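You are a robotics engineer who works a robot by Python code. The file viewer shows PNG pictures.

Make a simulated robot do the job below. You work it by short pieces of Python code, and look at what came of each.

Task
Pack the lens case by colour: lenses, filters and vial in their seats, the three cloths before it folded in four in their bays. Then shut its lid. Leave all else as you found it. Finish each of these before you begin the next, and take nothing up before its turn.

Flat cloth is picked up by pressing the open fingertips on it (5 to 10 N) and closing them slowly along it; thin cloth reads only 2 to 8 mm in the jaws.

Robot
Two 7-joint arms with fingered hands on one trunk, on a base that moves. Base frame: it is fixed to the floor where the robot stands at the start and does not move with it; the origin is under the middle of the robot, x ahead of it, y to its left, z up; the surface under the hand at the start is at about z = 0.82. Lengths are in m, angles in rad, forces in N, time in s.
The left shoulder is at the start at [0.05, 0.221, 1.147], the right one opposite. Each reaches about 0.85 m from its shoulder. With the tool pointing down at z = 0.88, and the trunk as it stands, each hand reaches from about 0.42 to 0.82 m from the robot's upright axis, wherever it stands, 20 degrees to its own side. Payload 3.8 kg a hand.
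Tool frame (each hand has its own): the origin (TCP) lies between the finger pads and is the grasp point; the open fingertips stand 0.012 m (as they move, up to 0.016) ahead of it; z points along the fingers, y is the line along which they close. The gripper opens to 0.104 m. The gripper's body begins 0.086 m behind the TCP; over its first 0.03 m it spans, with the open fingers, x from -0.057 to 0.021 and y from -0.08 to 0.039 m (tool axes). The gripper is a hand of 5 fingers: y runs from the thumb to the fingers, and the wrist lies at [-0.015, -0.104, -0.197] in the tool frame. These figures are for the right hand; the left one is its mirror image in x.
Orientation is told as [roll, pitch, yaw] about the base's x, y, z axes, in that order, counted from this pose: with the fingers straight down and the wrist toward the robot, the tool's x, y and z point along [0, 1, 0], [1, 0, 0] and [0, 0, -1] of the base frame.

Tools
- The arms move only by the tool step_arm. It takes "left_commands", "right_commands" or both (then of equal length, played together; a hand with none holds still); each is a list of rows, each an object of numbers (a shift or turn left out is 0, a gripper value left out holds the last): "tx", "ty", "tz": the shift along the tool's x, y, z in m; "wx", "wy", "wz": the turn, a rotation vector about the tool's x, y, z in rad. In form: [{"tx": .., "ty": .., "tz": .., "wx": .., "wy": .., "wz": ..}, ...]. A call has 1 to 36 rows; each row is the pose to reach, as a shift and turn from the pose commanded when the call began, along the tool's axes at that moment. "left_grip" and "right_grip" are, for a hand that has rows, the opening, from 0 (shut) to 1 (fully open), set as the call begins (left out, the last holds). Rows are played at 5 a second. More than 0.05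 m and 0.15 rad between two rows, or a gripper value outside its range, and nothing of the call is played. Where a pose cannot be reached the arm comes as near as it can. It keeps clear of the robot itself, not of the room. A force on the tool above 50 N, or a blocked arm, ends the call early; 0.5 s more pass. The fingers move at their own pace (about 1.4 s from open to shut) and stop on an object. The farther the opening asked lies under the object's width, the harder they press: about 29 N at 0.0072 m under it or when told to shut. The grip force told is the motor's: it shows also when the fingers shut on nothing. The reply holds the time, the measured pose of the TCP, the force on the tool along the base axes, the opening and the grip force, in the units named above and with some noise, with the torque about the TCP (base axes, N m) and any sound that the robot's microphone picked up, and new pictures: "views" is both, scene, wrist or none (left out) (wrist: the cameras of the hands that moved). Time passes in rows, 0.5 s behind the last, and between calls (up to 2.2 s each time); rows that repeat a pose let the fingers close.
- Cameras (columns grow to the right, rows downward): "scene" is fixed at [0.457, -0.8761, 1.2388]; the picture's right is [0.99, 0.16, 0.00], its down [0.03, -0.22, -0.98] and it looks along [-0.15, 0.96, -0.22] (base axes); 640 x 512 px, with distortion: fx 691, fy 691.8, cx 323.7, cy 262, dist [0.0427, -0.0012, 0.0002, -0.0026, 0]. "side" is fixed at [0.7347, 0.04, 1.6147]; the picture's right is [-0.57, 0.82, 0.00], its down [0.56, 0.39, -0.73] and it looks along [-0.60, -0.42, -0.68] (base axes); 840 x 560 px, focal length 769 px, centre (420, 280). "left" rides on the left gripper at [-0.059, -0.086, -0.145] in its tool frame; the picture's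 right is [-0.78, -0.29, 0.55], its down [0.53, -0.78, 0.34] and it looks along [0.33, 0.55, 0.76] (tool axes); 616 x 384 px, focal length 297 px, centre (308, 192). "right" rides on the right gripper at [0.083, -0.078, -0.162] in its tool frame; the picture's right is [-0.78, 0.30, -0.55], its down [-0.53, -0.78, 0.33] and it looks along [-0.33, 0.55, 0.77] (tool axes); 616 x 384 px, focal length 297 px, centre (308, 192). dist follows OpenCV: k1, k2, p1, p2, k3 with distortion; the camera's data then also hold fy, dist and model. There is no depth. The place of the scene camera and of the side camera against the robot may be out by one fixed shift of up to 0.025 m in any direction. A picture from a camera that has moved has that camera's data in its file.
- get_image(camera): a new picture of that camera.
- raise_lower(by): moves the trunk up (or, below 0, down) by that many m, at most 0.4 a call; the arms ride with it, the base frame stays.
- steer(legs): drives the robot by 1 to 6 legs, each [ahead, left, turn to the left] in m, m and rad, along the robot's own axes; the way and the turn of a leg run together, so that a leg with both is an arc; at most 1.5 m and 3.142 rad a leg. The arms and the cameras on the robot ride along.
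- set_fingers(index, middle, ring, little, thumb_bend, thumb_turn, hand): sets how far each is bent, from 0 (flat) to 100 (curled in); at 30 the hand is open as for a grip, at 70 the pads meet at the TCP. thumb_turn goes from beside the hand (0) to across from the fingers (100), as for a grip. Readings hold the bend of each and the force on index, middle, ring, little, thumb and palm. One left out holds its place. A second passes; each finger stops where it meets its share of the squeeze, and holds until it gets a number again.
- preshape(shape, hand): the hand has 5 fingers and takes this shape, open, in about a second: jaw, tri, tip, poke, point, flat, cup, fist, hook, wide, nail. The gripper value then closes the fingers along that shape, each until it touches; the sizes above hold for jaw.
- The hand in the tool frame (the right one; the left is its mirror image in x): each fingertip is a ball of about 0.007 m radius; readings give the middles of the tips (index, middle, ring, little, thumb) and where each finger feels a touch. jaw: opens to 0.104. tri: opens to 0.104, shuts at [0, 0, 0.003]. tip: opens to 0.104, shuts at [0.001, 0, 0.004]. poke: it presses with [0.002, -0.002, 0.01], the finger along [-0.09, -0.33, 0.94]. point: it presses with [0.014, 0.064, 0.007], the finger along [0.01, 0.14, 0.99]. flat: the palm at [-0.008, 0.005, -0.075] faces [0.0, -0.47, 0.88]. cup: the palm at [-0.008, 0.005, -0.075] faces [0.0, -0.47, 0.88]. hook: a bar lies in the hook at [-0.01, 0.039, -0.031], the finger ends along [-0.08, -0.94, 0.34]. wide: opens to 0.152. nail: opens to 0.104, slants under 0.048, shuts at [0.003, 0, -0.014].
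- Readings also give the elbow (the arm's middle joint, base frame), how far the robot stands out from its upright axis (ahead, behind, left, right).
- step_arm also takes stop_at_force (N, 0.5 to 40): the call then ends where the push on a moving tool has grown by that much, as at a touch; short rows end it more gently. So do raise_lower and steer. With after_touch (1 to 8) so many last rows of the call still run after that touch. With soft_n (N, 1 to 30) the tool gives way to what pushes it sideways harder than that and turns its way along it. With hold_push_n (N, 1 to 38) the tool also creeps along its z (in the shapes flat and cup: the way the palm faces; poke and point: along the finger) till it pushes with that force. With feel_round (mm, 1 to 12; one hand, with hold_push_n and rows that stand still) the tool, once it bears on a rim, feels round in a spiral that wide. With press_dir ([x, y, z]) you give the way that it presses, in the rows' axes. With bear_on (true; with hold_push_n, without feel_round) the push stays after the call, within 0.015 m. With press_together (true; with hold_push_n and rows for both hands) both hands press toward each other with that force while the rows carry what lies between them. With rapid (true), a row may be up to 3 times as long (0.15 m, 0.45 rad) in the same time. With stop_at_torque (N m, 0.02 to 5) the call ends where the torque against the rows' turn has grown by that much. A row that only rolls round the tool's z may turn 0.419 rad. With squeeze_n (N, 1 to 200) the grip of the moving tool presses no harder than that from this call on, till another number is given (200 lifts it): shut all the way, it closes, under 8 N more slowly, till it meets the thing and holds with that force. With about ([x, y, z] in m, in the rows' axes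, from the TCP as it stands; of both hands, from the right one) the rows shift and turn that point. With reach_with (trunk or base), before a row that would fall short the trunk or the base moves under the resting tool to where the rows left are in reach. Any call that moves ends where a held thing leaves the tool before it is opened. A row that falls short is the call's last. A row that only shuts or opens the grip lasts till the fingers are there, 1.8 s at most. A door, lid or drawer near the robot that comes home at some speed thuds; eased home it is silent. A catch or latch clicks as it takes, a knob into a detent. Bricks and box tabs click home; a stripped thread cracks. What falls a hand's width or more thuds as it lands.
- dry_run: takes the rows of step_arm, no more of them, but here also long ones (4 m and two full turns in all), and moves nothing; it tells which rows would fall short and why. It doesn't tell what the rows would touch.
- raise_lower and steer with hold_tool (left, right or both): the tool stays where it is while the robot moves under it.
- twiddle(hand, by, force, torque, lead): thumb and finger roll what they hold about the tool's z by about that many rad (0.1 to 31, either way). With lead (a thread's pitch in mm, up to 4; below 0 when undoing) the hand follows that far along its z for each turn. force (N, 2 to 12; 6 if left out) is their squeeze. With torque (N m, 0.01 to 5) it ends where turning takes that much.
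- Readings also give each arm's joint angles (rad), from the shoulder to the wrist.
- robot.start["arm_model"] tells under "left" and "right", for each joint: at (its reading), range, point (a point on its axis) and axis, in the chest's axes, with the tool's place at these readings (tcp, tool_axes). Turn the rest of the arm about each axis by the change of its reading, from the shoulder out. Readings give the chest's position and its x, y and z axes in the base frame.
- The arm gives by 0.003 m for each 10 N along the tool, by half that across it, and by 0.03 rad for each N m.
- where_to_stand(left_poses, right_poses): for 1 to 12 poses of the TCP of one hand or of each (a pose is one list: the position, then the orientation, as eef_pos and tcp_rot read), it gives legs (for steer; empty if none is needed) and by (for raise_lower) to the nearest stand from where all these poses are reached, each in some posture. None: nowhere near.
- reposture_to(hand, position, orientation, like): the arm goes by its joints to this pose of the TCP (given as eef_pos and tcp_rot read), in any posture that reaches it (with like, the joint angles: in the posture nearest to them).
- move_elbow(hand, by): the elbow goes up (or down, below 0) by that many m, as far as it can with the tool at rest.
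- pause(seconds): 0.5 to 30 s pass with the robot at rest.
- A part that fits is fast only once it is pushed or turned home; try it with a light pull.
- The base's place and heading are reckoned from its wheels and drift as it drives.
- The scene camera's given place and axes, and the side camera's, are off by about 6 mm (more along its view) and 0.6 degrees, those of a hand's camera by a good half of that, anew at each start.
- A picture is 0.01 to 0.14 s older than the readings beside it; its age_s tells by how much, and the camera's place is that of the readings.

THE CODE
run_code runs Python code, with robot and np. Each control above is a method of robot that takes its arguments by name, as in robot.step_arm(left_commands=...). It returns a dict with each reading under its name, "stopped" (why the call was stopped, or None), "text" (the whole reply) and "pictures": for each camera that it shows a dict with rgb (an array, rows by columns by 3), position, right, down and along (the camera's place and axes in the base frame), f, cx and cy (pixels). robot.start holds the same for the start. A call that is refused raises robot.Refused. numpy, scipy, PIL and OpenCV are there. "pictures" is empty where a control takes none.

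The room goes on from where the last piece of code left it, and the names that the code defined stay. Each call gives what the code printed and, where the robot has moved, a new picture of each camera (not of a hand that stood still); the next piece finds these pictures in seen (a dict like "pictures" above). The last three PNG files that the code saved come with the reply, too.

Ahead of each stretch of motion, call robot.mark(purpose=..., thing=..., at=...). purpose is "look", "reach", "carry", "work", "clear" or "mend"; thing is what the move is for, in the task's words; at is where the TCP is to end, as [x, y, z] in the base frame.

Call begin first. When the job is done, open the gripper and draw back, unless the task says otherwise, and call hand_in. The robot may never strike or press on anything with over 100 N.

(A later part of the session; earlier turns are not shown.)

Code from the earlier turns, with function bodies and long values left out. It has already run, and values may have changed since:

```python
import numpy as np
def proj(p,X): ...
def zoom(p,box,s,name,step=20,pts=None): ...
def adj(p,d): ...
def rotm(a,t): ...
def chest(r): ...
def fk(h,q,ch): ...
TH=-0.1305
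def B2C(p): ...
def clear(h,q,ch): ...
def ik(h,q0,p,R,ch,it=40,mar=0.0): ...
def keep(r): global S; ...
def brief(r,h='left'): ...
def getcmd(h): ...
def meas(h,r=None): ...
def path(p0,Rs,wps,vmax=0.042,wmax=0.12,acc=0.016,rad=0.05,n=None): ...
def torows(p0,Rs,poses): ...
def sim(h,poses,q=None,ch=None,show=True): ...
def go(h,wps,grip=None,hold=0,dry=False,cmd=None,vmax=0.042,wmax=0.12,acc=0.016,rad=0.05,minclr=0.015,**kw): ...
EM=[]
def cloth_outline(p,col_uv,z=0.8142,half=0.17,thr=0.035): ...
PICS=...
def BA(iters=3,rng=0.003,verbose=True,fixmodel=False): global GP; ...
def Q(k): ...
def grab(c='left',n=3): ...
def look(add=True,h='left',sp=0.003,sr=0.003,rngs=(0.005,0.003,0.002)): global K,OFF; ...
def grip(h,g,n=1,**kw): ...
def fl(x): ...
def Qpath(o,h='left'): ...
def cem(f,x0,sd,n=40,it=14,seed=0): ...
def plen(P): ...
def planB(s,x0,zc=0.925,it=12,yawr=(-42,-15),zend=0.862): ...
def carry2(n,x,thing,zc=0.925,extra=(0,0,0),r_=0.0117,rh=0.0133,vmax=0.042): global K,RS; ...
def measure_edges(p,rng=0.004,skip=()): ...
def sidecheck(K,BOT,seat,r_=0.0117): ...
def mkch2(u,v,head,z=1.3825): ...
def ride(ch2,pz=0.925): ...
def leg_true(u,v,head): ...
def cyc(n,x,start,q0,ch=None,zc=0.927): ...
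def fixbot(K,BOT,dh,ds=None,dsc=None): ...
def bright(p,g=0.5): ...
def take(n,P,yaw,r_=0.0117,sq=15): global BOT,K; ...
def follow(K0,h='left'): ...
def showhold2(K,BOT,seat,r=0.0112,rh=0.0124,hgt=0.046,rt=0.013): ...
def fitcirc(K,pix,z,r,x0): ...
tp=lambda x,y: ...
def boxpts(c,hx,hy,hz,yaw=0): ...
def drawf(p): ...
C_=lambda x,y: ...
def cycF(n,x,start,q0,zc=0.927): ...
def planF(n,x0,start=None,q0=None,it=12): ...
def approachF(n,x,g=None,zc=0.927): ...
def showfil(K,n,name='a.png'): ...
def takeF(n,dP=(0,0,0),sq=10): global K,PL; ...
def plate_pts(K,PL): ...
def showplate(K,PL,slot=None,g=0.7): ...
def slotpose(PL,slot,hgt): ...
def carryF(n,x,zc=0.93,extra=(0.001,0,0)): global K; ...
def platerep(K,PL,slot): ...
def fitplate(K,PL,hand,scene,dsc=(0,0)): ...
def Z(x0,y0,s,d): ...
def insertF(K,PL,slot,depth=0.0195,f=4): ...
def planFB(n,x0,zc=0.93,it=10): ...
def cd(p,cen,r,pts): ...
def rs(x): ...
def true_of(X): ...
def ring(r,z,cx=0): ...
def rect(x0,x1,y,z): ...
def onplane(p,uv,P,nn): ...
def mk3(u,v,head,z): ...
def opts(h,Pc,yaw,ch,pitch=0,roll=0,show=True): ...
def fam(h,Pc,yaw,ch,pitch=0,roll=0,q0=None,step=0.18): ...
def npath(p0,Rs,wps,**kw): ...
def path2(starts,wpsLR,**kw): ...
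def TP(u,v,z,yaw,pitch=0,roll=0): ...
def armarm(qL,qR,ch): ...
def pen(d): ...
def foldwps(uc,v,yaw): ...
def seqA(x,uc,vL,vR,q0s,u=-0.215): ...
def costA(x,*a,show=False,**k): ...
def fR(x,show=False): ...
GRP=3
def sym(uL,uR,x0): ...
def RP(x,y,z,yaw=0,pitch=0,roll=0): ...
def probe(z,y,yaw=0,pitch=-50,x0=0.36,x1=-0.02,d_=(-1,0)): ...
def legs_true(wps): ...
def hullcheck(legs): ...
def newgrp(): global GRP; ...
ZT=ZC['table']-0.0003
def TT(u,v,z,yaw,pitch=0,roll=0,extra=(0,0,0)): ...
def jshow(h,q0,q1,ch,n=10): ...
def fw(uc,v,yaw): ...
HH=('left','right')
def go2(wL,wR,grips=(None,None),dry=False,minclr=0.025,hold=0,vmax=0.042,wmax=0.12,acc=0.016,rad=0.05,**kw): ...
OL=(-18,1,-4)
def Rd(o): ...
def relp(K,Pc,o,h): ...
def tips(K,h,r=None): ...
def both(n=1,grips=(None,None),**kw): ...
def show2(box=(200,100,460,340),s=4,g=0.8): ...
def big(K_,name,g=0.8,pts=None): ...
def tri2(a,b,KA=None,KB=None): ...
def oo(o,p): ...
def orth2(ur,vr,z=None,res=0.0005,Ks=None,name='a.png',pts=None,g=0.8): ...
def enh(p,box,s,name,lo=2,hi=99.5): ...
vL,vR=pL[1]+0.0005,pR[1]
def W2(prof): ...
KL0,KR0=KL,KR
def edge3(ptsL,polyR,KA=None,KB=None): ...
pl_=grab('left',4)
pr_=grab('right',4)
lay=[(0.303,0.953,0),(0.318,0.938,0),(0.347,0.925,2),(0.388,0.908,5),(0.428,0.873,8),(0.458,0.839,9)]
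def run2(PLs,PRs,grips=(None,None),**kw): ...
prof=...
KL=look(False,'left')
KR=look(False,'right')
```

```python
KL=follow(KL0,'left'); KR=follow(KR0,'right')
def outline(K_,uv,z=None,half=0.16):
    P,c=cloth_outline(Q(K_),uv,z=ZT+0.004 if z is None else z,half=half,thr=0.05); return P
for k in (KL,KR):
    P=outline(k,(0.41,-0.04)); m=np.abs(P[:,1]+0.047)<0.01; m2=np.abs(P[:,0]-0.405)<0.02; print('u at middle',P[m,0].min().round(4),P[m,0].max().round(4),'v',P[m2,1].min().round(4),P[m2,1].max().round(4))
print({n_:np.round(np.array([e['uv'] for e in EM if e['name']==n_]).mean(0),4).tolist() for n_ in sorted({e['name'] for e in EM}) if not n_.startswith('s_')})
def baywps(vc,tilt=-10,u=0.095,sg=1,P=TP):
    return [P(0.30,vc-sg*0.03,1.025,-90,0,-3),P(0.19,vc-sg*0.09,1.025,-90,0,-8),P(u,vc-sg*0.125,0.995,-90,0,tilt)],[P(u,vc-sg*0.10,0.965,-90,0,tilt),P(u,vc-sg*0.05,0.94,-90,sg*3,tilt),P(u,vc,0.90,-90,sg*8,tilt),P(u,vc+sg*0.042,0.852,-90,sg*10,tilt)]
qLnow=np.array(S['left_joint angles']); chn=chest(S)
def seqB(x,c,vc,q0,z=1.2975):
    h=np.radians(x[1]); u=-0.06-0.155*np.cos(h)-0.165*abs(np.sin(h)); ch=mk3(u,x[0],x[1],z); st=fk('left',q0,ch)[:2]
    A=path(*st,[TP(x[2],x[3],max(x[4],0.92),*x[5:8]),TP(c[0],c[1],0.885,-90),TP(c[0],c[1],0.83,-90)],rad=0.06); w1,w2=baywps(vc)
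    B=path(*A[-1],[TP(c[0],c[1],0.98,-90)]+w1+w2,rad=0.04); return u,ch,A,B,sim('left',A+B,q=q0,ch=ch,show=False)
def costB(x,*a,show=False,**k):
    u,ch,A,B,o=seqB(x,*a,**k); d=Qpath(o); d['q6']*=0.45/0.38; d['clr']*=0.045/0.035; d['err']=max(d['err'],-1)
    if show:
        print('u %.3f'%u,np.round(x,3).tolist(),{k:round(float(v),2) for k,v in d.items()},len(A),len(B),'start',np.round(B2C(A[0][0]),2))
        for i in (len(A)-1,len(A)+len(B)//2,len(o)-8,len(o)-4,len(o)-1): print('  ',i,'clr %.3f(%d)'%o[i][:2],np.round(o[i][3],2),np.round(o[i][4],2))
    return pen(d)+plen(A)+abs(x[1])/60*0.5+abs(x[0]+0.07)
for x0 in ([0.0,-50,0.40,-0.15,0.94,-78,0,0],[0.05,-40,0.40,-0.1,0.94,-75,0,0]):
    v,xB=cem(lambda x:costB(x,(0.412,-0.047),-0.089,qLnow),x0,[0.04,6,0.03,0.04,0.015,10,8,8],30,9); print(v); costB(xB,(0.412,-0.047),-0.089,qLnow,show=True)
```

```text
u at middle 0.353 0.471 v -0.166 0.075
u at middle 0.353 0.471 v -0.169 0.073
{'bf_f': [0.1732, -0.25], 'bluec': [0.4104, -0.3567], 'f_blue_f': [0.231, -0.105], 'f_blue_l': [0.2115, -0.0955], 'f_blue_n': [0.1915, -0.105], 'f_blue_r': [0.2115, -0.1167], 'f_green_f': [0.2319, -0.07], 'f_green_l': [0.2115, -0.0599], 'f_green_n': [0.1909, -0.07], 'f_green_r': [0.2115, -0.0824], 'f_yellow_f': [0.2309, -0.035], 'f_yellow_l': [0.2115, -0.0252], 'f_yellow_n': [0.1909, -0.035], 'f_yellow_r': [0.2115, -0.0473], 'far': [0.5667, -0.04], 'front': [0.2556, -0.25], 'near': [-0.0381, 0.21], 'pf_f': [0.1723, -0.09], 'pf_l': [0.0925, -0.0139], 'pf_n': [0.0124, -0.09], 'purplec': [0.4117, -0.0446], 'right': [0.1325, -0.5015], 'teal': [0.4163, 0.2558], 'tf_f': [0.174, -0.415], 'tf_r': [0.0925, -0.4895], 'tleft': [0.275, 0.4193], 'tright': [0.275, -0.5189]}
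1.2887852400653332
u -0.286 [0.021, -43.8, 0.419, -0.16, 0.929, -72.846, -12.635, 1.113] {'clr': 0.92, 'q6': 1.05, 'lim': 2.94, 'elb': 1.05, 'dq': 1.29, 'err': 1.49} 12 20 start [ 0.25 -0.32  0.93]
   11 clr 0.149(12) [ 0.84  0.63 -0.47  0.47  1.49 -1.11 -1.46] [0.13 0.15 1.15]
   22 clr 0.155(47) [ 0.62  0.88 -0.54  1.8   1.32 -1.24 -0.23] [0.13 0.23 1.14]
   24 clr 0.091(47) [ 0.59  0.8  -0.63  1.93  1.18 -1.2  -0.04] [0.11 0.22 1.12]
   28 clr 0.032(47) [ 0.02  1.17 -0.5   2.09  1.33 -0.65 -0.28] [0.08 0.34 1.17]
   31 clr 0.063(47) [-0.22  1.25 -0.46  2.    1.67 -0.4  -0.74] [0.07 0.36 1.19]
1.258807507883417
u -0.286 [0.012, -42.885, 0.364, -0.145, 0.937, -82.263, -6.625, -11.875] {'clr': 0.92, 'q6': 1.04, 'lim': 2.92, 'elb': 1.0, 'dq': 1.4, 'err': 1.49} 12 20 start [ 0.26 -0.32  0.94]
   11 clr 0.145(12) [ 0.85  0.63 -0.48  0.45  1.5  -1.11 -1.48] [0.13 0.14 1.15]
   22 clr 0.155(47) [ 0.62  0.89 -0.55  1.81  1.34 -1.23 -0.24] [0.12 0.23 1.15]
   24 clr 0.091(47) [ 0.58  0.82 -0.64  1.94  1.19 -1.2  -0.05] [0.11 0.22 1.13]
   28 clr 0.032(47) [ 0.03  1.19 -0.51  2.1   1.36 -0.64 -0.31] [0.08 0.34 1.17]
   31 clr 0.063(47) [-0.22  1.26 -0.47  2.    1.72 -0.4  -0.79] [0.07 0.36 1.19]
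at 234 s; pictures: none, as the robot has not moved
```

```python
wL=[TT(0.39,-0.01,0.935,-50,0,0)]; wR=[TT(0.37,-0.2,1.06,12,0,2),TT(0.31,-0.29,1.21,0,0,0)]
os_=go2(wL,wR,dry=True); qL1,qR1=os_[0][-1][3],os_[1][-1][3]
def standnow():
    x,y,th=S['robot x, y, heading']; o=[GP[('odo',GRP,a)] for a in range(3)]; c=np.array([0.1,-0.1,0]); P=B2C(c+rotm([0,0,1],o[2])@(np.array([x,y,0])-c)+[o[0],o[1],0]); return np.array([P[0],P[1],np.degrees(th+o[2]-TH)])
def ridesim(wps,qs,hold=None,z=None,verbose=True):
    z=z or S['chest position'][2]; cur=standnow(); qs=dict(qs); held=fk(hold,qs[hold],mk3(*cur,z))[:2] if hold else None; mn={h:(9,) for h in HH}
    for w in wps:
        for s in np.linspace(0,1,13)[1:]:
            ch=mk3(*(cur+(np.array(w)-cur)*s),z)
            if hold: qs[hold],e=ik(hold,qs[hold],*held,ch); mn['err']=max(mn.get('err',0),e)
            for h in HH: mn[h]=min(mn[h],(round(clear(h,qs[h],ch)[0],3),clear(h,qs[h],ch)[1],round(s,2)))
        cur=np.array(w,float)
    if verbose: print(mn,{h:(np.round(B2C(fk(h,qs[h],ch)[0]),2).tolist(),np.round(B2C(fk(h,qs[h],ch)[2][3]),2).tolist(),np.round(qs[h],2).tolist()) for h in HH})
    return qs,ch
st=[(-0.275,-0.04,-18),(-0.286,0.01,-48)]
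hullcheck(legs_true(st)); qs,chB=ridesim(st,{'left':qL1,'right':qR1},hold='left')
w1,w2=baywps(-0.089); A=path(*fk('left',qs['left'],chB)[:2],[TP(0.412,-0.047,0.885,-90),TP(0.412,-0.047,0.83,-90)],rad=0.06); B=path(*A[-1],[TP(0.412,-0.047,0.98,-90)]+w1+w2,rad=0.04)
o=sim('left',A+B,q=qs['left'],ch=chB); print({k:round(float(v),2) for k,v in Qpath(o).items()},np.round(o[len(A)-1][3],2))
```

```text
left {'clr': 3.41, 'q6': 2.21, 'lim': 2.7, 'elb': 2.91, 'dq': 3.34, 'err': 1.5} rows 10 [ 0.94  0.27 -0.83  1.02  1.04 -1.03 -0.46]
right {'clr': 2.57, 'q6': 1.29, 'lim': 2.42, 'elb': 3.78, 'dq': 2.9, 'err': 1.49} rows 10 [ 2.1   1.01 -1.87  1.84  1.38 -1.2   0.88]
arm-arm 0.037 ['every row is in reach']
table clr [0.031 0.031 0.032 0.032 0.033 0.034 0.028 0.023 0.02  0.018] min 0.018 legs 0.109 end [-0.286  0.01 ] -48.0
{'left': (np.float64(0.149), 0, np.float64(1.0)), 'right': (np.float64(0.12), 40, np.float64(0.67)), 'err': np.float64(1.8302836198789866e-05)} {'left': ([0.38, -0.01, 0.92], [0.12, 0.31, 1.23], [0.05, 1.37, -0.34, 1.6, 1.3, -0.62, 0.1]), 'right': ([-0.1, -0.54, 1.2], [-0.5, -0.43, 1.37], [2.1, 1.01, -1.87, 1.84, 1.38, -1.2, 0.88])}
sim: n 29 min clr 0.032 (sph 47) row 25 max err 0.0000 q end [-0.38  1.46 -0.45  2.04  2.19 -0.18 -1.14] elbow end [0.111 0.331 1.243]
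{'clr': 0.72, 'q6': 0.39, 'lim': 2.71, 'elb': 1.77, 'dq': 0.77, 'err': 1.49} [ 0.65  0.8  -0.45  0.68  1.61 -1.07 -1.39]
at 234 s; pictures: scene, side
```

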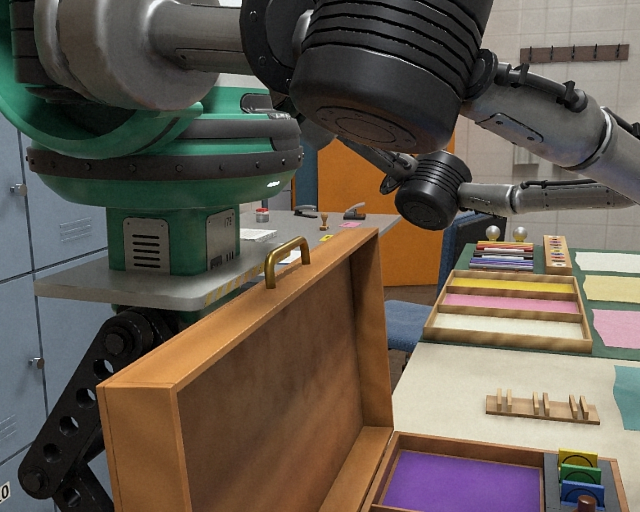

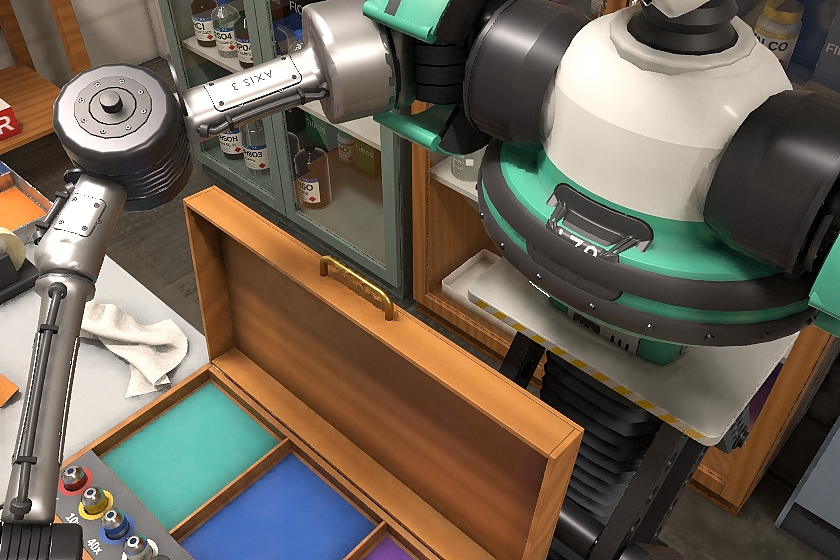

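```python
bx,by,bh=S['robot x, y, heading']; Rb=rotm([0,0,1],bh); b0=np.array([bx,by,0]); cm=getcmd('left')
pr0=[probe(z,0.12) for z in (0.72,0.8,0.85,0.9,0.95)]; print(pr0)
assert all((not isinstance(a,list)) or a[0]<0.195 for a in pr0)
robot.mark(purpose='reach',thing='purple cloth',at=fl(TT(0.412,-0.047,0.83,-90)[0]))
wR=[TT(0.37,-0.2,1.05,12,0,2),TT(0.31,-0.29,1.195,0,0,0)]
r=go2(wL,wR,grips=(0.55,None))
legs=legs_true(st); assert hullcheck(legs)>0.012
r=keep(robot.steer(legs=legs,hold_tool='left')); print(r['stopped'],'leant' in r['text'],standnow()); brief(r,'left'); brief(r,'right')
newgrp(); KL=look(sp=0.006,rngs=(0.008,0.004,0.002))
```

```text
[[0.19, 0.12], [0.16, 0.12], [0.126, 0.12], [0.097, 0.12], (14, 'joint 4 at its end (1 ')]
t 236.3 stop None | uvz [ 0.3888 -0.0059  0.9345] rot [0.0, 0.0, -0.995] F [0.0, -0.5, -0.4] w 0.0549 g 0.1
   q [0.932, 0.272, -0.82, 1.028, 1.035, -1.03, -0.463] elbow [0.03  0.214 1.137] lid clr 0.153(12) chest [0.1537, -0.0982, 1.2979]
t 236.3 stop None | uvz [ 0.312  -0.2868  1.1944] rot [-0.002, 0.002, -0.121] F [0.9, 0.4, 0.1] w 0.0333 g 0.0
   q [2.098, 1.014, -1.902, 1.85, 1.36, -1.164, 0.894] elbow [-0.039 -0.52   1.375] lid clr 0.122(0) chest [0.1537, -0.0982, 1.2979]
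table clr [0.031 0.031 0.032 0.032 0.033 0.034 0.028 0.023 0.02  0.018] min 0.018 legs 0.109 end [-0.286  0.01 ] -48.0
None False [-2.81964552e-01  1.82071802e-02 -4.73859982e+01]
t 244.0 stop None | uvz [0.3883 0.0034 0.935 ] rot [0.002, 0.0, -0.986] F [-0.2, 0.0, -0.1] w 0.0549 g 0.2
   q [0.073, 1.382, -0.356, 1.611, 1.285, -0.637, 0.117] elbow [0.12  0.325 1.233] lid clr 0.155(0) chest [0.1147, 0.0058, 1.2964]
t 244.0 stop None | uvz [-0.0831 -0.5288  1.1943] rot [-0.002, 0.004, -0.951] F [0.4, -0.5, -0.1] w 0.0333 g 0.1
   q [2.1, 1.012, -1.901, 1.848, 1.363, -1.168, 0.892] elbow [-0.491 -0.426  1.374] lid clr 0.124(40) chest [0.1147, 0.0058, 1.2964]
pnp n 33 med res 0.13 px d [ -6.8 -13.4   1.8  -2.4   0.6   5.2] sd [0.9 1.1 0.5 2.4 2.6 1.6]
true tcp [ 0.3854 -0.0107  0.9326] true-told [ -2.9 -14.   -2.4] tool z in case [ 0.0024  0.0062 -1.    ]
at 244 s; pictures: scene, right, left, side
```

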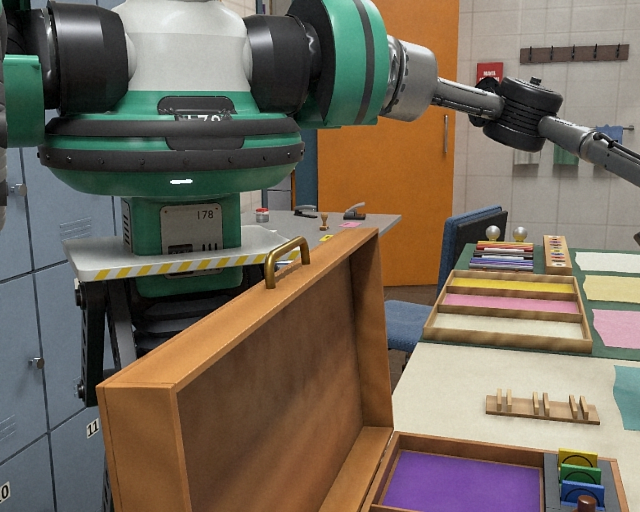

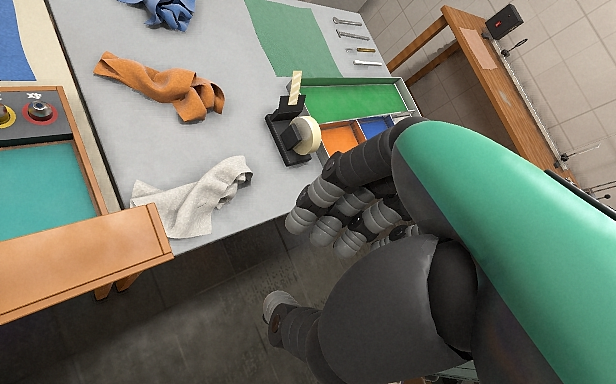

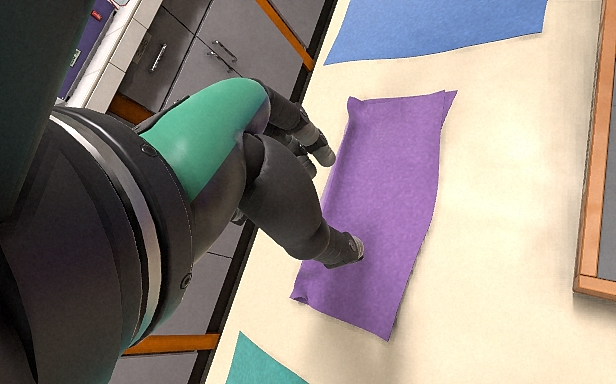

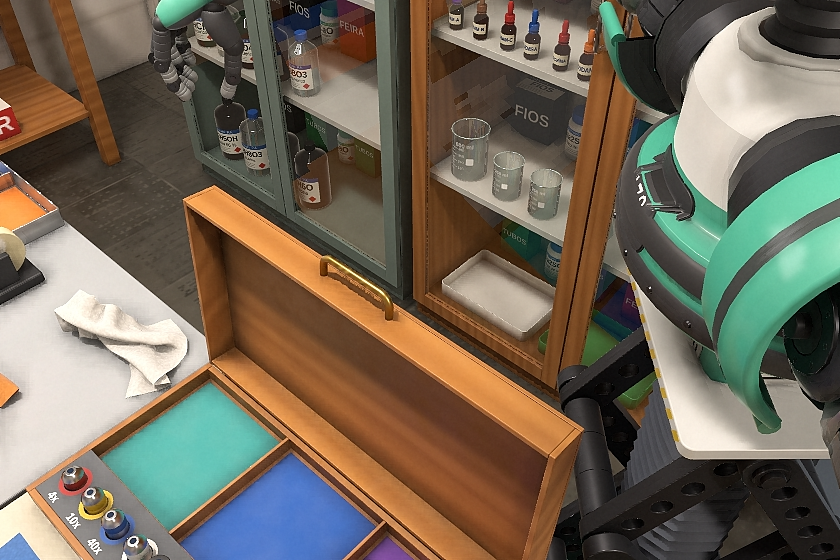

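```python
KR=look(h='right',sp=0.006,rngs=(0.008,0.004,0.002)); BA(1,0.002,False); KL=look(False); print([round(GP[('odo',GRP,a)],4) for a in range(3)])
P=outline(KL,(0.40,-0.09)); m=np.abs(P[:,1]+0.06)<0.006; m2=np.abs(P[:,0]-0.395)<0.015; print('u at middle',P[m,0].min().round(4),P[m,0].max().round(4),'v',P[m2,1].min().round(4),P[m2,1].max().round(4))
vc_=(P[m2,1].min()+P[m2,1].max())/2; uc_=0.411; print(vc_)
O2=(-90,1,0)
orth2((0.32,0.52),(-0.2,0.11),res=0.0003,Ks=[KL],pts=[[uc_,vc_]])
o=go('left',[relp(KL,[uc_,vc_,0.875],O2,'left'),relp(KL,[uc_,vc_,0.85],O2,'left'),relp(KL,[uc_,vc_,0.83],O2,'left')],dry=True); print({k:round(float(v),2) for k,v in Qpath(o).items()})
```

```text
pnp n 59 med res 0.14 px d [ -3.2  -6.5  -4.2  -5.8  -1.6 -29.2] sd [4.2 1.5 3.  3.1 8.2 1.3]
true tcp [-0.0904 -0.5339  1.1947] true-told [-7.3 -5.1  0.4] tool z in case [-0.0013  0.0027 -1.    ]
pnp n 33 med res 0.10 px d [ -6.2 -12.5   2.2  -3.9   2.    4.1] sd [0.8 1.3 0.5 2.5 2.2 2.1]
true tcp [ 0.3857 -0.0102  0.9326] true-told [ -2.6 -13.5  -2.4] tool z in case [ 0.0013  0.0041 -1.    ]
[np.float64(-0.0027), np.float64(-0.0019), np.float64(-0.0164)]
u at middle 0.351 0.47 v -0.167 0.07
-0.0485
sim: n 9 min clr 0.155 (sph 0) row 0 max err 0.0000 q end [ 0.65  0.79 -0.46  0.67  1.63 -1.08 -1.4 ] elbow end [0.136 0.181 1.137]
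every row is in reach
{'clr': 3.44, 'q6': 1.43, 'lim': 3.67, 'elb': 1.74, 'dq': 1.16, 'err': 1.49}
at 244 s; pictures: scene, side, a.png
```

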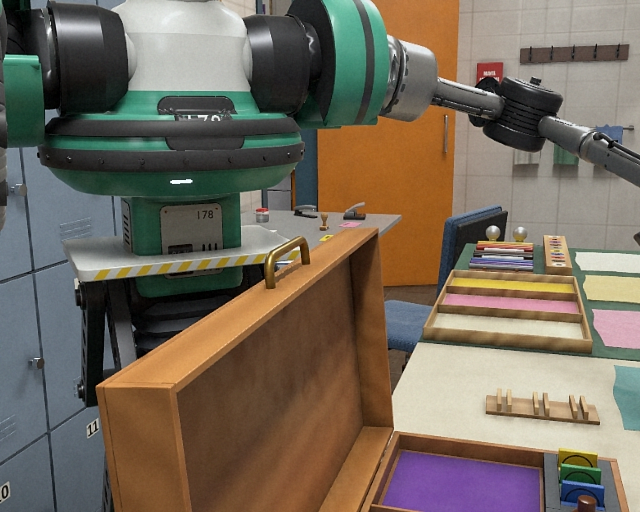

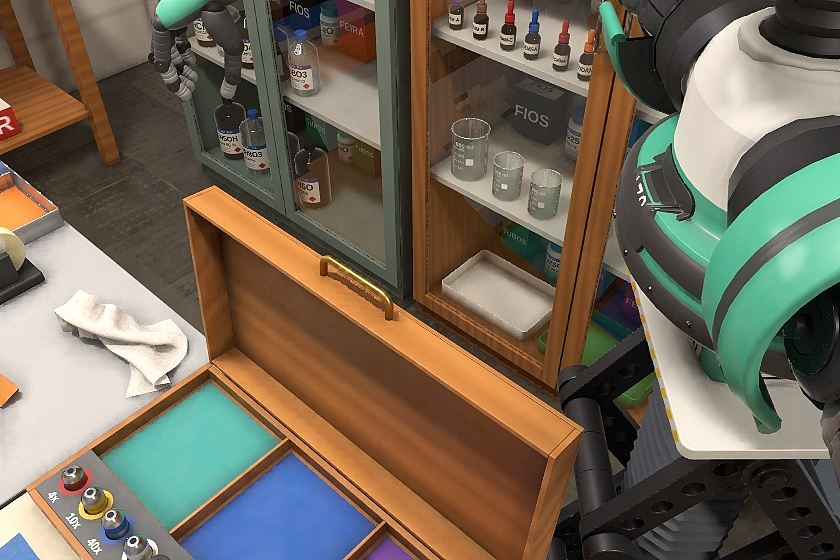

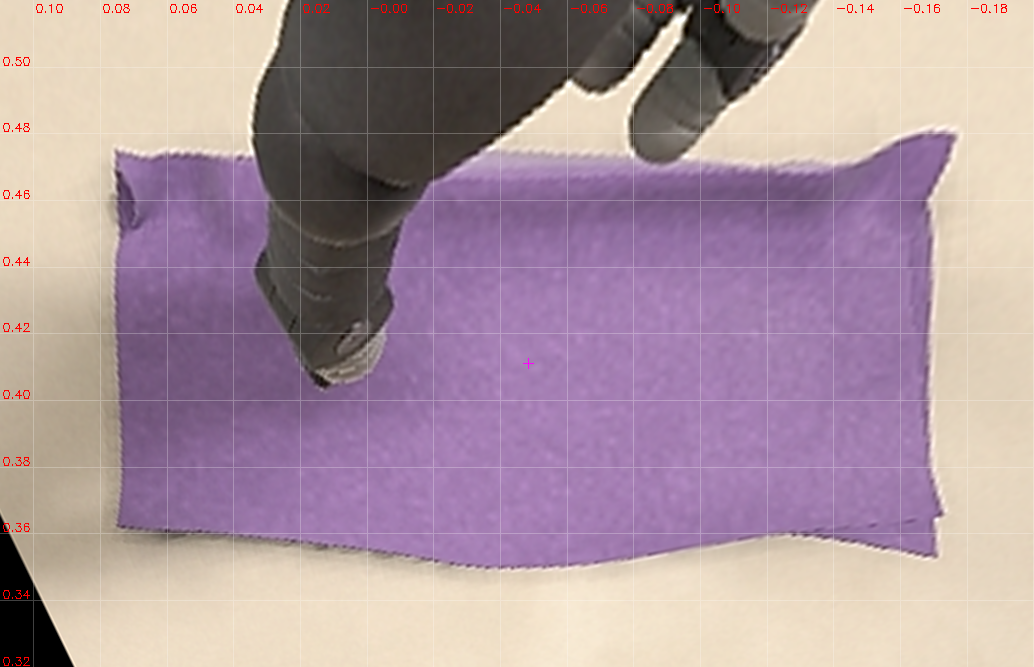

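```python
uc_,vc_=0.412,-0.047; KL0=KL
r=go('left',[relp(KL,[uc_,vc_,0.875],O2,'left'),relp(KL,[uc_,vc_,0.837],O2,'left')],acc=0.012,grip=0.5)
r=grip('left',0.5,5,hold_push_n=8); KL=follow(KL0); print(np.round(tips(KL,'left'),4))
K_press=KL
robot.mark(purpose='work',thing='purple cloth',at=fl(meas('left')[0]))
r=grip('left',0,8,hold_push_n=8,squeeze_n=7); KL=follow(KL0); print([l for l in r['text'].split('\n') if 'touch' in l or 'mean' in l])
big(K_press,'a.png'); big(KL,'b.png')
```

```text
t 246.5 stop None | uvz [ 0.4145 -0.0337  0.8393] rot [0.002, -0.021, -1.689] F [-0.6, -0.2, -0.3] w 0.0518 g 0.0
   q [0.627, 0.803, -0.435, 0.709, 1.613, -1.086, -1.379] elbow [0.135 0.187 1.137] lid clr 0.155(0) chest [0.1148, 0.0063, 1.2964]
   sim q [ 0.636  0.808 -0.456  0.702  1.632 -1.084 -1.383] rows 10
t 247.9 stop None | uvz [ 0.4149 -0.0346  0.8323] rot [0.003, -0.014, -1.69] F [-0.4, 0.4, 6.9] w 0.0525 g 0.0
   q [0.653, 0.778, -0.44, 0.654, 1.6, -1.082, -1.407] elbow [0.136 0.178 1.136] lid clr 0.156(0) chest [0.1135, 0.0067, 1.2966]
   tips [[-0.0089, 0.0335, 0.0046], [0.0092, 0.0338, 0.0034], [0.0248, -0.0072, -0.0547], [0.0358, -0.0084, -0.0613], [-0.0003, -0.0356, 0.0035]] ff [0.1, 0.0, 0.1, 0.0, 0.1, 0.0]
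[[ 0.4035 -0.0837  0.8261]
 [ 0.4216 -0.084   0.8275]
 [ 0.4367 -0.0422  0.8851]
 [ 0.4477 -0.0409  0.8918]
 [ 0.412  -0.0146  0.8263]]
t 250.0 stop None | uvz [ 0.4151 -0.034   0.8325] rot [0.005, -0.016, -1.69] F [0.3, 1.5, 9.8] w 0.0112 g 0.0
   q [0.649, 0.778, -0.438, 0.656, 1.602, -1.082, -1.408] elbow [0.136 0.179 1.136] lid clr 0.156(0) chest [0.1134, 0.0068, 1.2966]
   tips [[-0.0088, 0.0087, 0.0037], [0.0089, 0.0061, 0.0043], [0.0248, -0.0072, -0.0547], [0.0358, -0.0084, -0.0613], [-0.0001, -0.021, 0.0031]] ff [0.1, 0.1, 0.0, 0.0, 0.1, 0.1]
['left_mean force: [-0.3, 1.46, 7.78]', 'right_mean force: [0.67, -0.29, -0.08]']
at 250 s; pictures: scene, left, side, a.png, b.png
```

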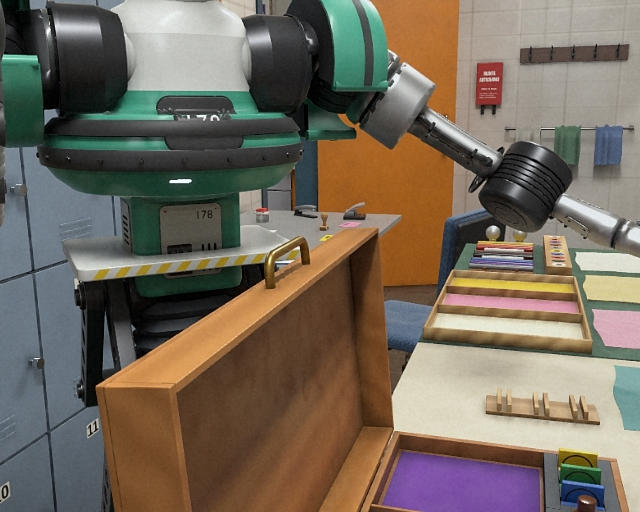

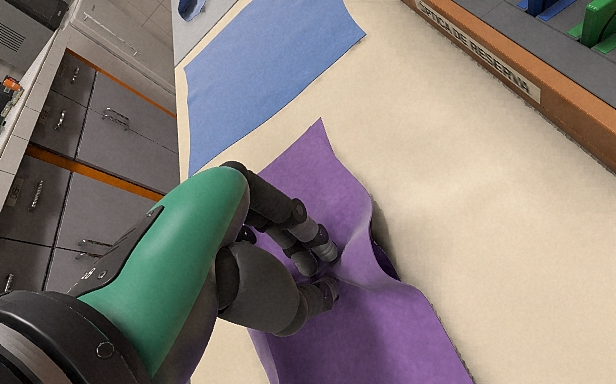

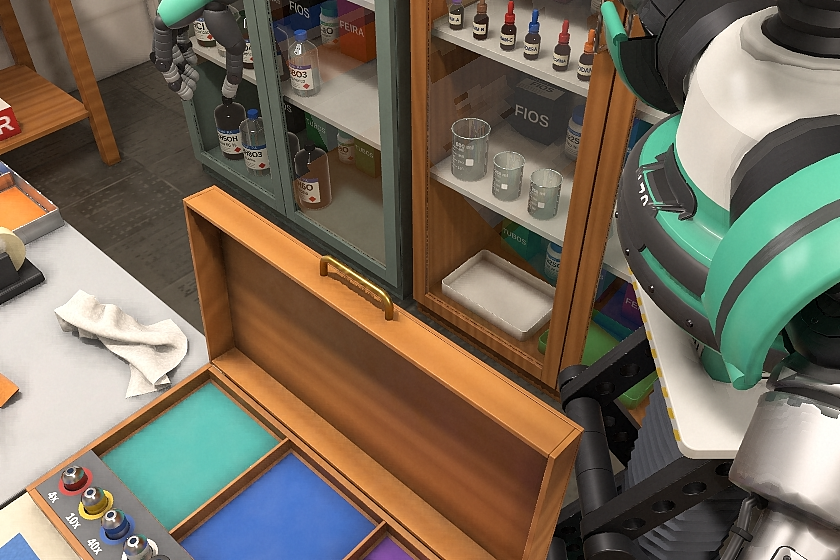

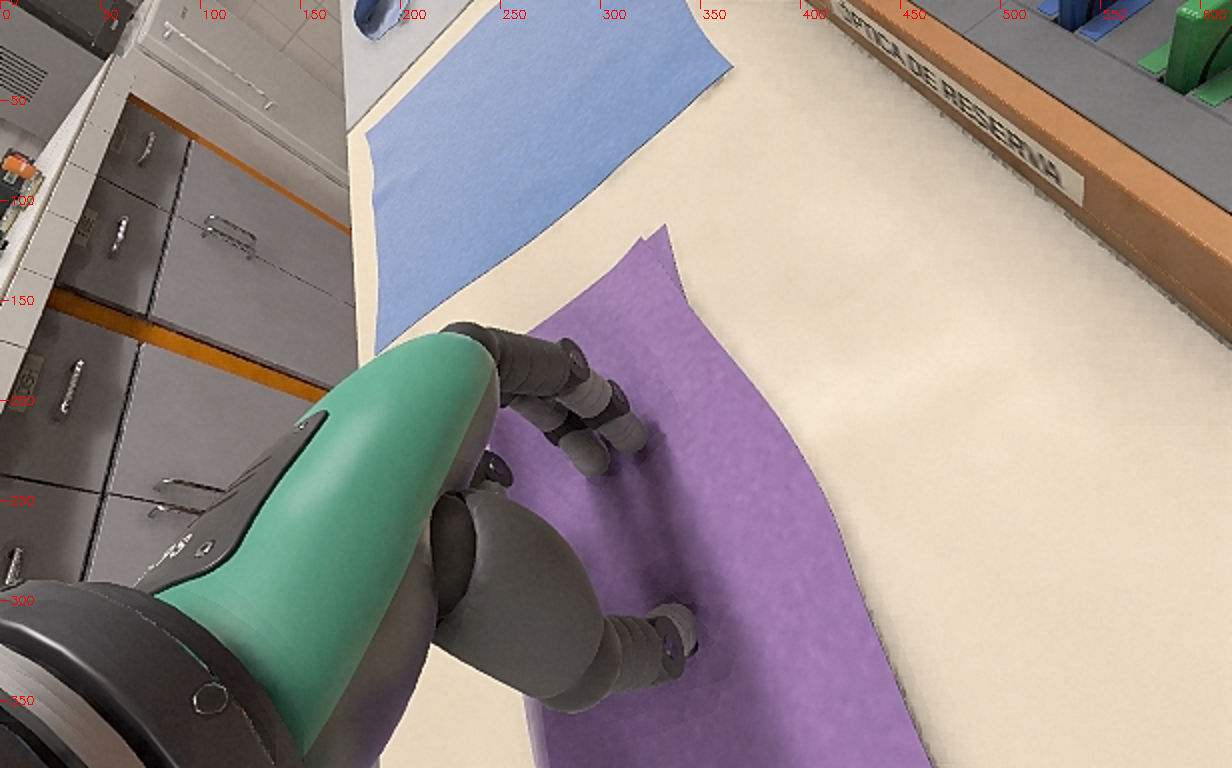

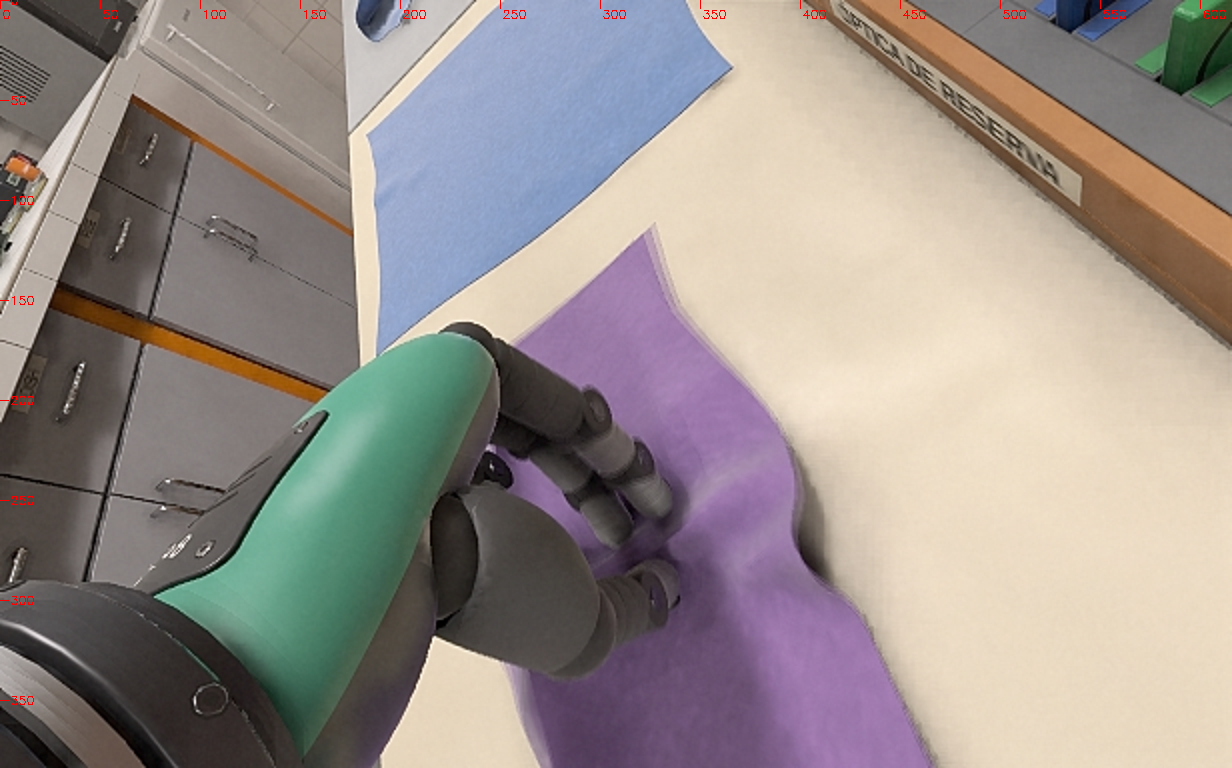

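```python
r=grip('left',0,3,hold_push_n=7,squeeze_n=20); KL=follow(KL0); print([l for l in r['text'].split('\n') if 'touch' in l or 'mean' in l])
enh(KL['p'],(200,100,480,384),4,'a.png')
```

```text
t 252.4 stop None | uvz [ 0.415  -0.0347  0.8323] rot [0.006, -0.021, -1.689] F [1.1, -0.3, 6.6] w 0.0 g 20.1
   q [0.646, 0.778, -0.433, 0.658, 1.606, -1.08, -1.412] elbow [0.135 0.179 1.136] lid clr 0.156(0) chest [0.1138, 0.0066, 1.2966]
   tips [[-0.0047, 0.003, 0.004], [0.0092, -0.0013, 0.0045], [0.0251, -0.0046, -0.0647], [0.0369, -0.0061, -0.0697], [-0.0018, -0.0111, 0.0033]] ff [0.0, 0.0, 0.1, 0.1, 0.1, 0.2]
['left_mean force: [0.53, -0.16, 7.04]', 'right_mean force: [0.55, -0.31, 0.2]']
at 253 s; pictures: scene, side, a.png
```

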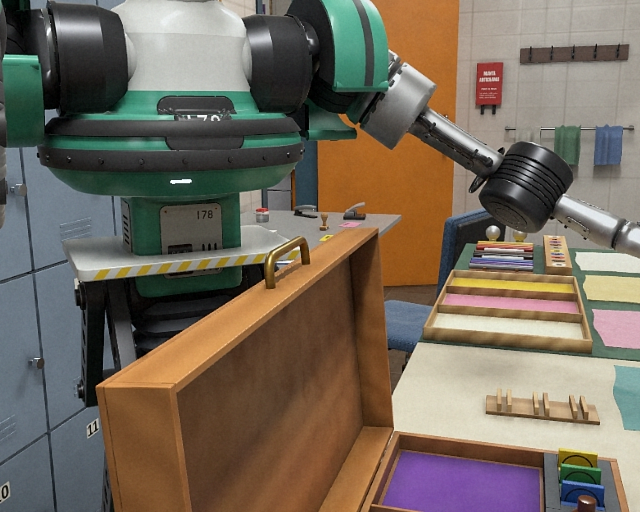

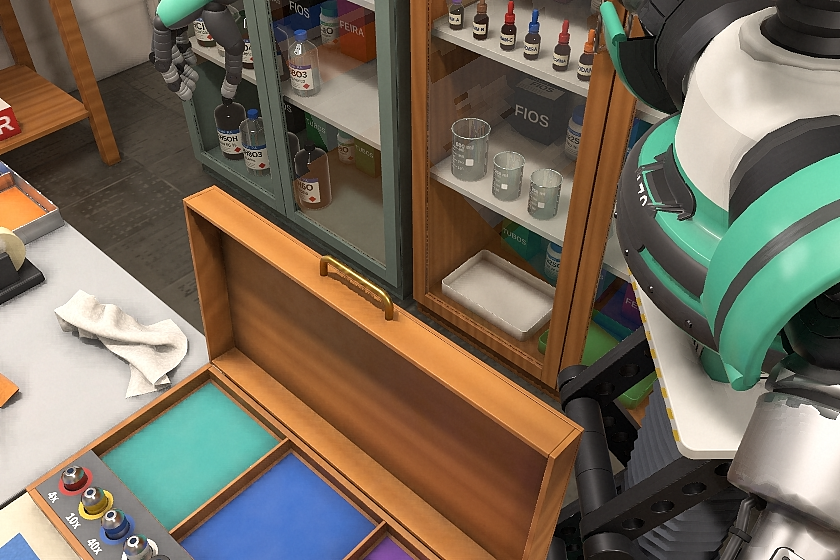

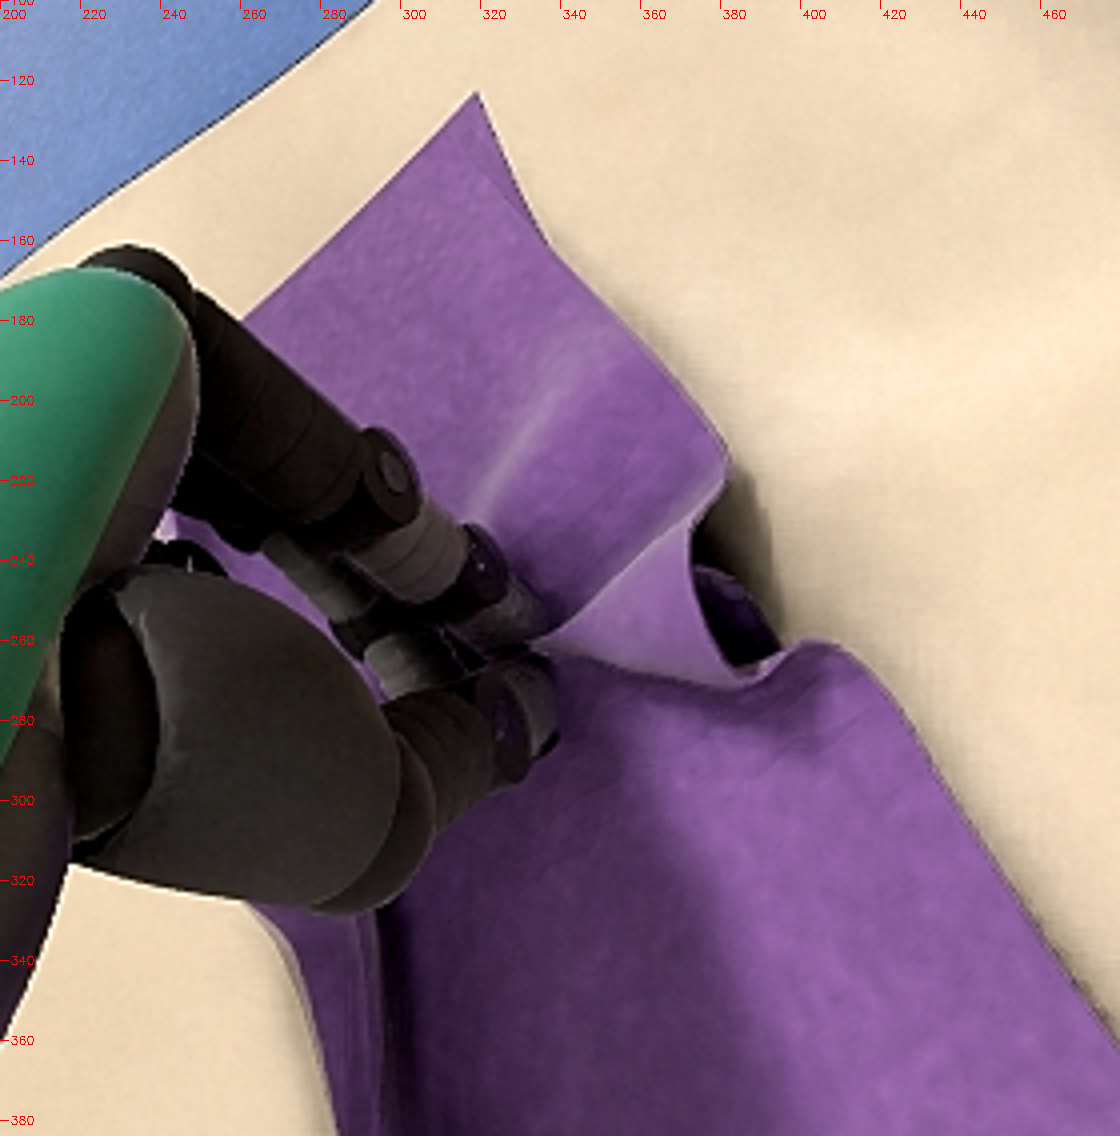

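```python
robot.mark(purpose='work',thing='purple cloth',at=fl(relp(KL,[0.41,vc_,0.98],O2,'left')[0]))
r=go('left',[relp(KL,[0.41,vc_,0.89],O2,'left')],acc=0.005,vmax=0.02); KL=follow(KL0); big(KL,'a.png')
```

```text
t 254.3 stop None | uvz [ 0.4139 -0.032   0.8916] rot [-0.004, -0.021, -1.691] F [-0.2, -0.4, -0.5] w 0.0 g 19.9
   q [0.571, 0.909, -0.398, 0.925, 1.611, -1.136, -1.22] elbow [0.137 0.217 1.149] lid clr 0.155(0) chest [0.1144, 0.0063, 1.2965]
   sim q [ 0.574  0.915 -0.413  0.924  1.619 -1.134 -1.219] rows 7
at 254 s; pictures: scene, left, side, a.png
```

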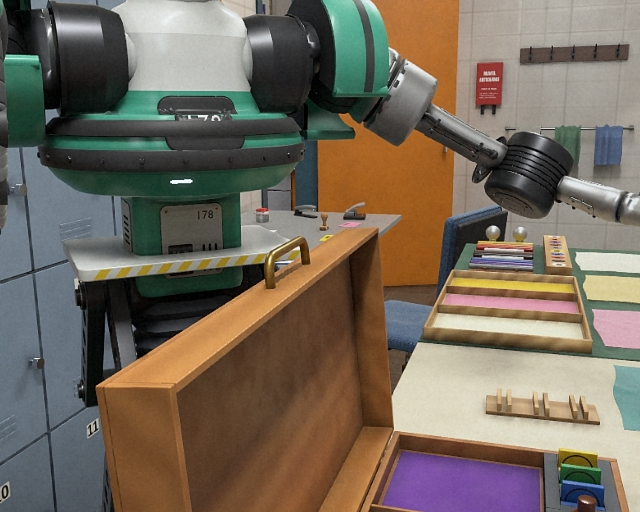

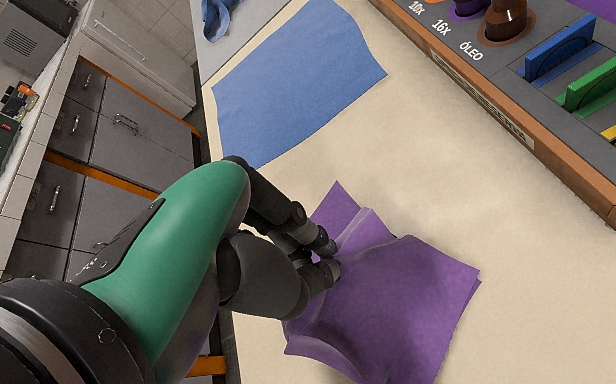

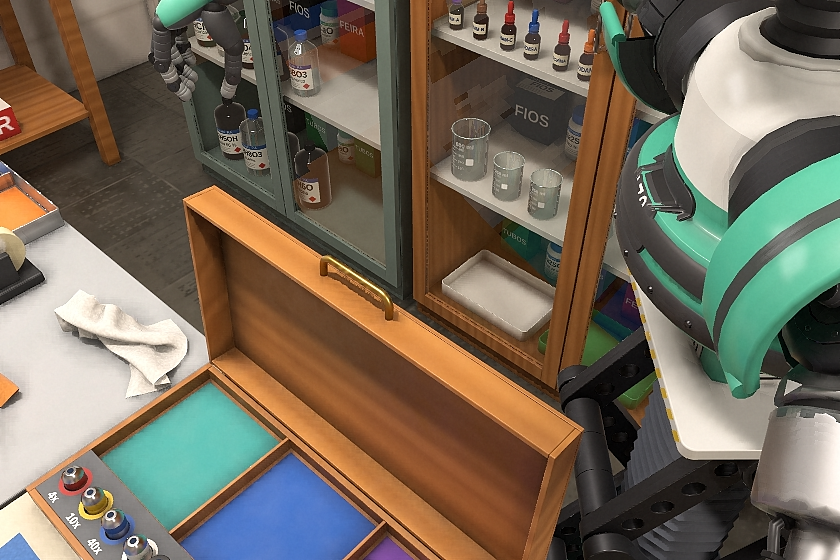

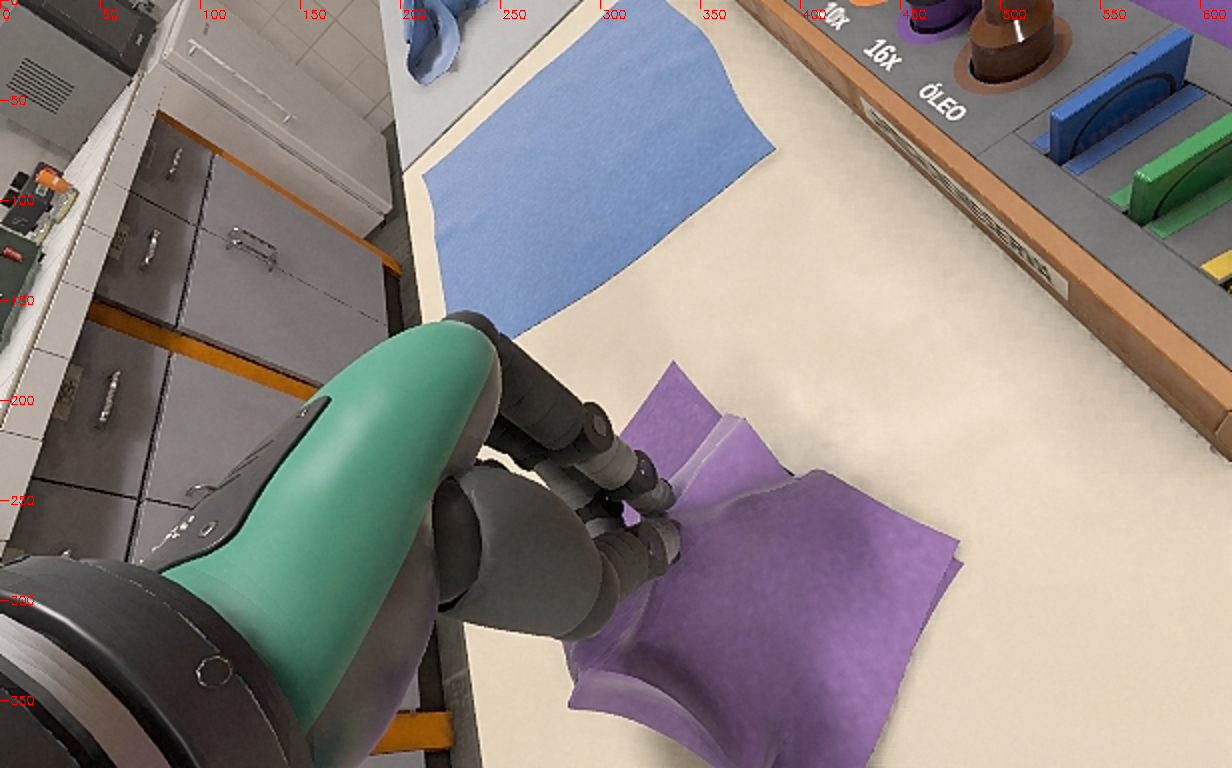

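```python
robot.mark(purpose='carry',thing='purple cloth',at=fl(TT(0.095,-0.047,0.855,-90)[0]))
r=go('left',[relp(KL,[0.405,vc_,0.99],O2,'left'),TT(0.30,-0.115,1.03,-90,0,-3),TT(0.17,-0.185,1.025,-90,0,-7)],acc=0.006,vmax=0.028,rad=0.05,minclr=0.03)
KL=look(False); big(KL,'a.png')
sc=adj(grab('scene',3),PICS[5]['d']); sd_=adj(grab('side',3),PICS[6]['d']); X=KL['tool'][0]
c=proj(sc,X[None])[0].astype(int); zoom(bright(sc,0.8),(c[0]-100,c[1]-50,c[0]+100,c[1]+170),4,'b.png',20)
c=proj(sd_,X[None])[0].astype(int); print(c); zoom(bright(sd_,0.8),(c[0]-120,c[1]-100,c[0]+120,c[1]+140),4,'c.png',20)
```

```text
t 258.4 stop None | uvz [ 0.174  -0.1754  1.0253] rot [-0.119, -0.003, -1.686] F [-0.2, -0.3, -0.4] w 0.0 g 20.5
   q [0.515, 1.035, -0.52, 1.957, 1.337, -1.141, -0.113] elbow [0.137 0.246 1.165] lid clr 0.137(47) chest [0.1144, 0.0062, 1.2962]
   sim q [ 0.51   1.026 -0.511  1.951  1.334 -1.153 -0.117] rows 18
pnp n 90 med res 0.09 px d [-2.9 -6.9  3.9 -2.9  8.1 -8.2] sd [1.3 0.5 0.5 1.4 3.1 0.9]
true tcp [ 0.1712 -0.1855  1.0245] true-told [ -2.8 -10.   -0.8] tool z in case [-0.1209 -0.0033 -0.9927]
[229 530]
at 259 s; pictures: scene, left, side, a.png, b.png, c.png
```

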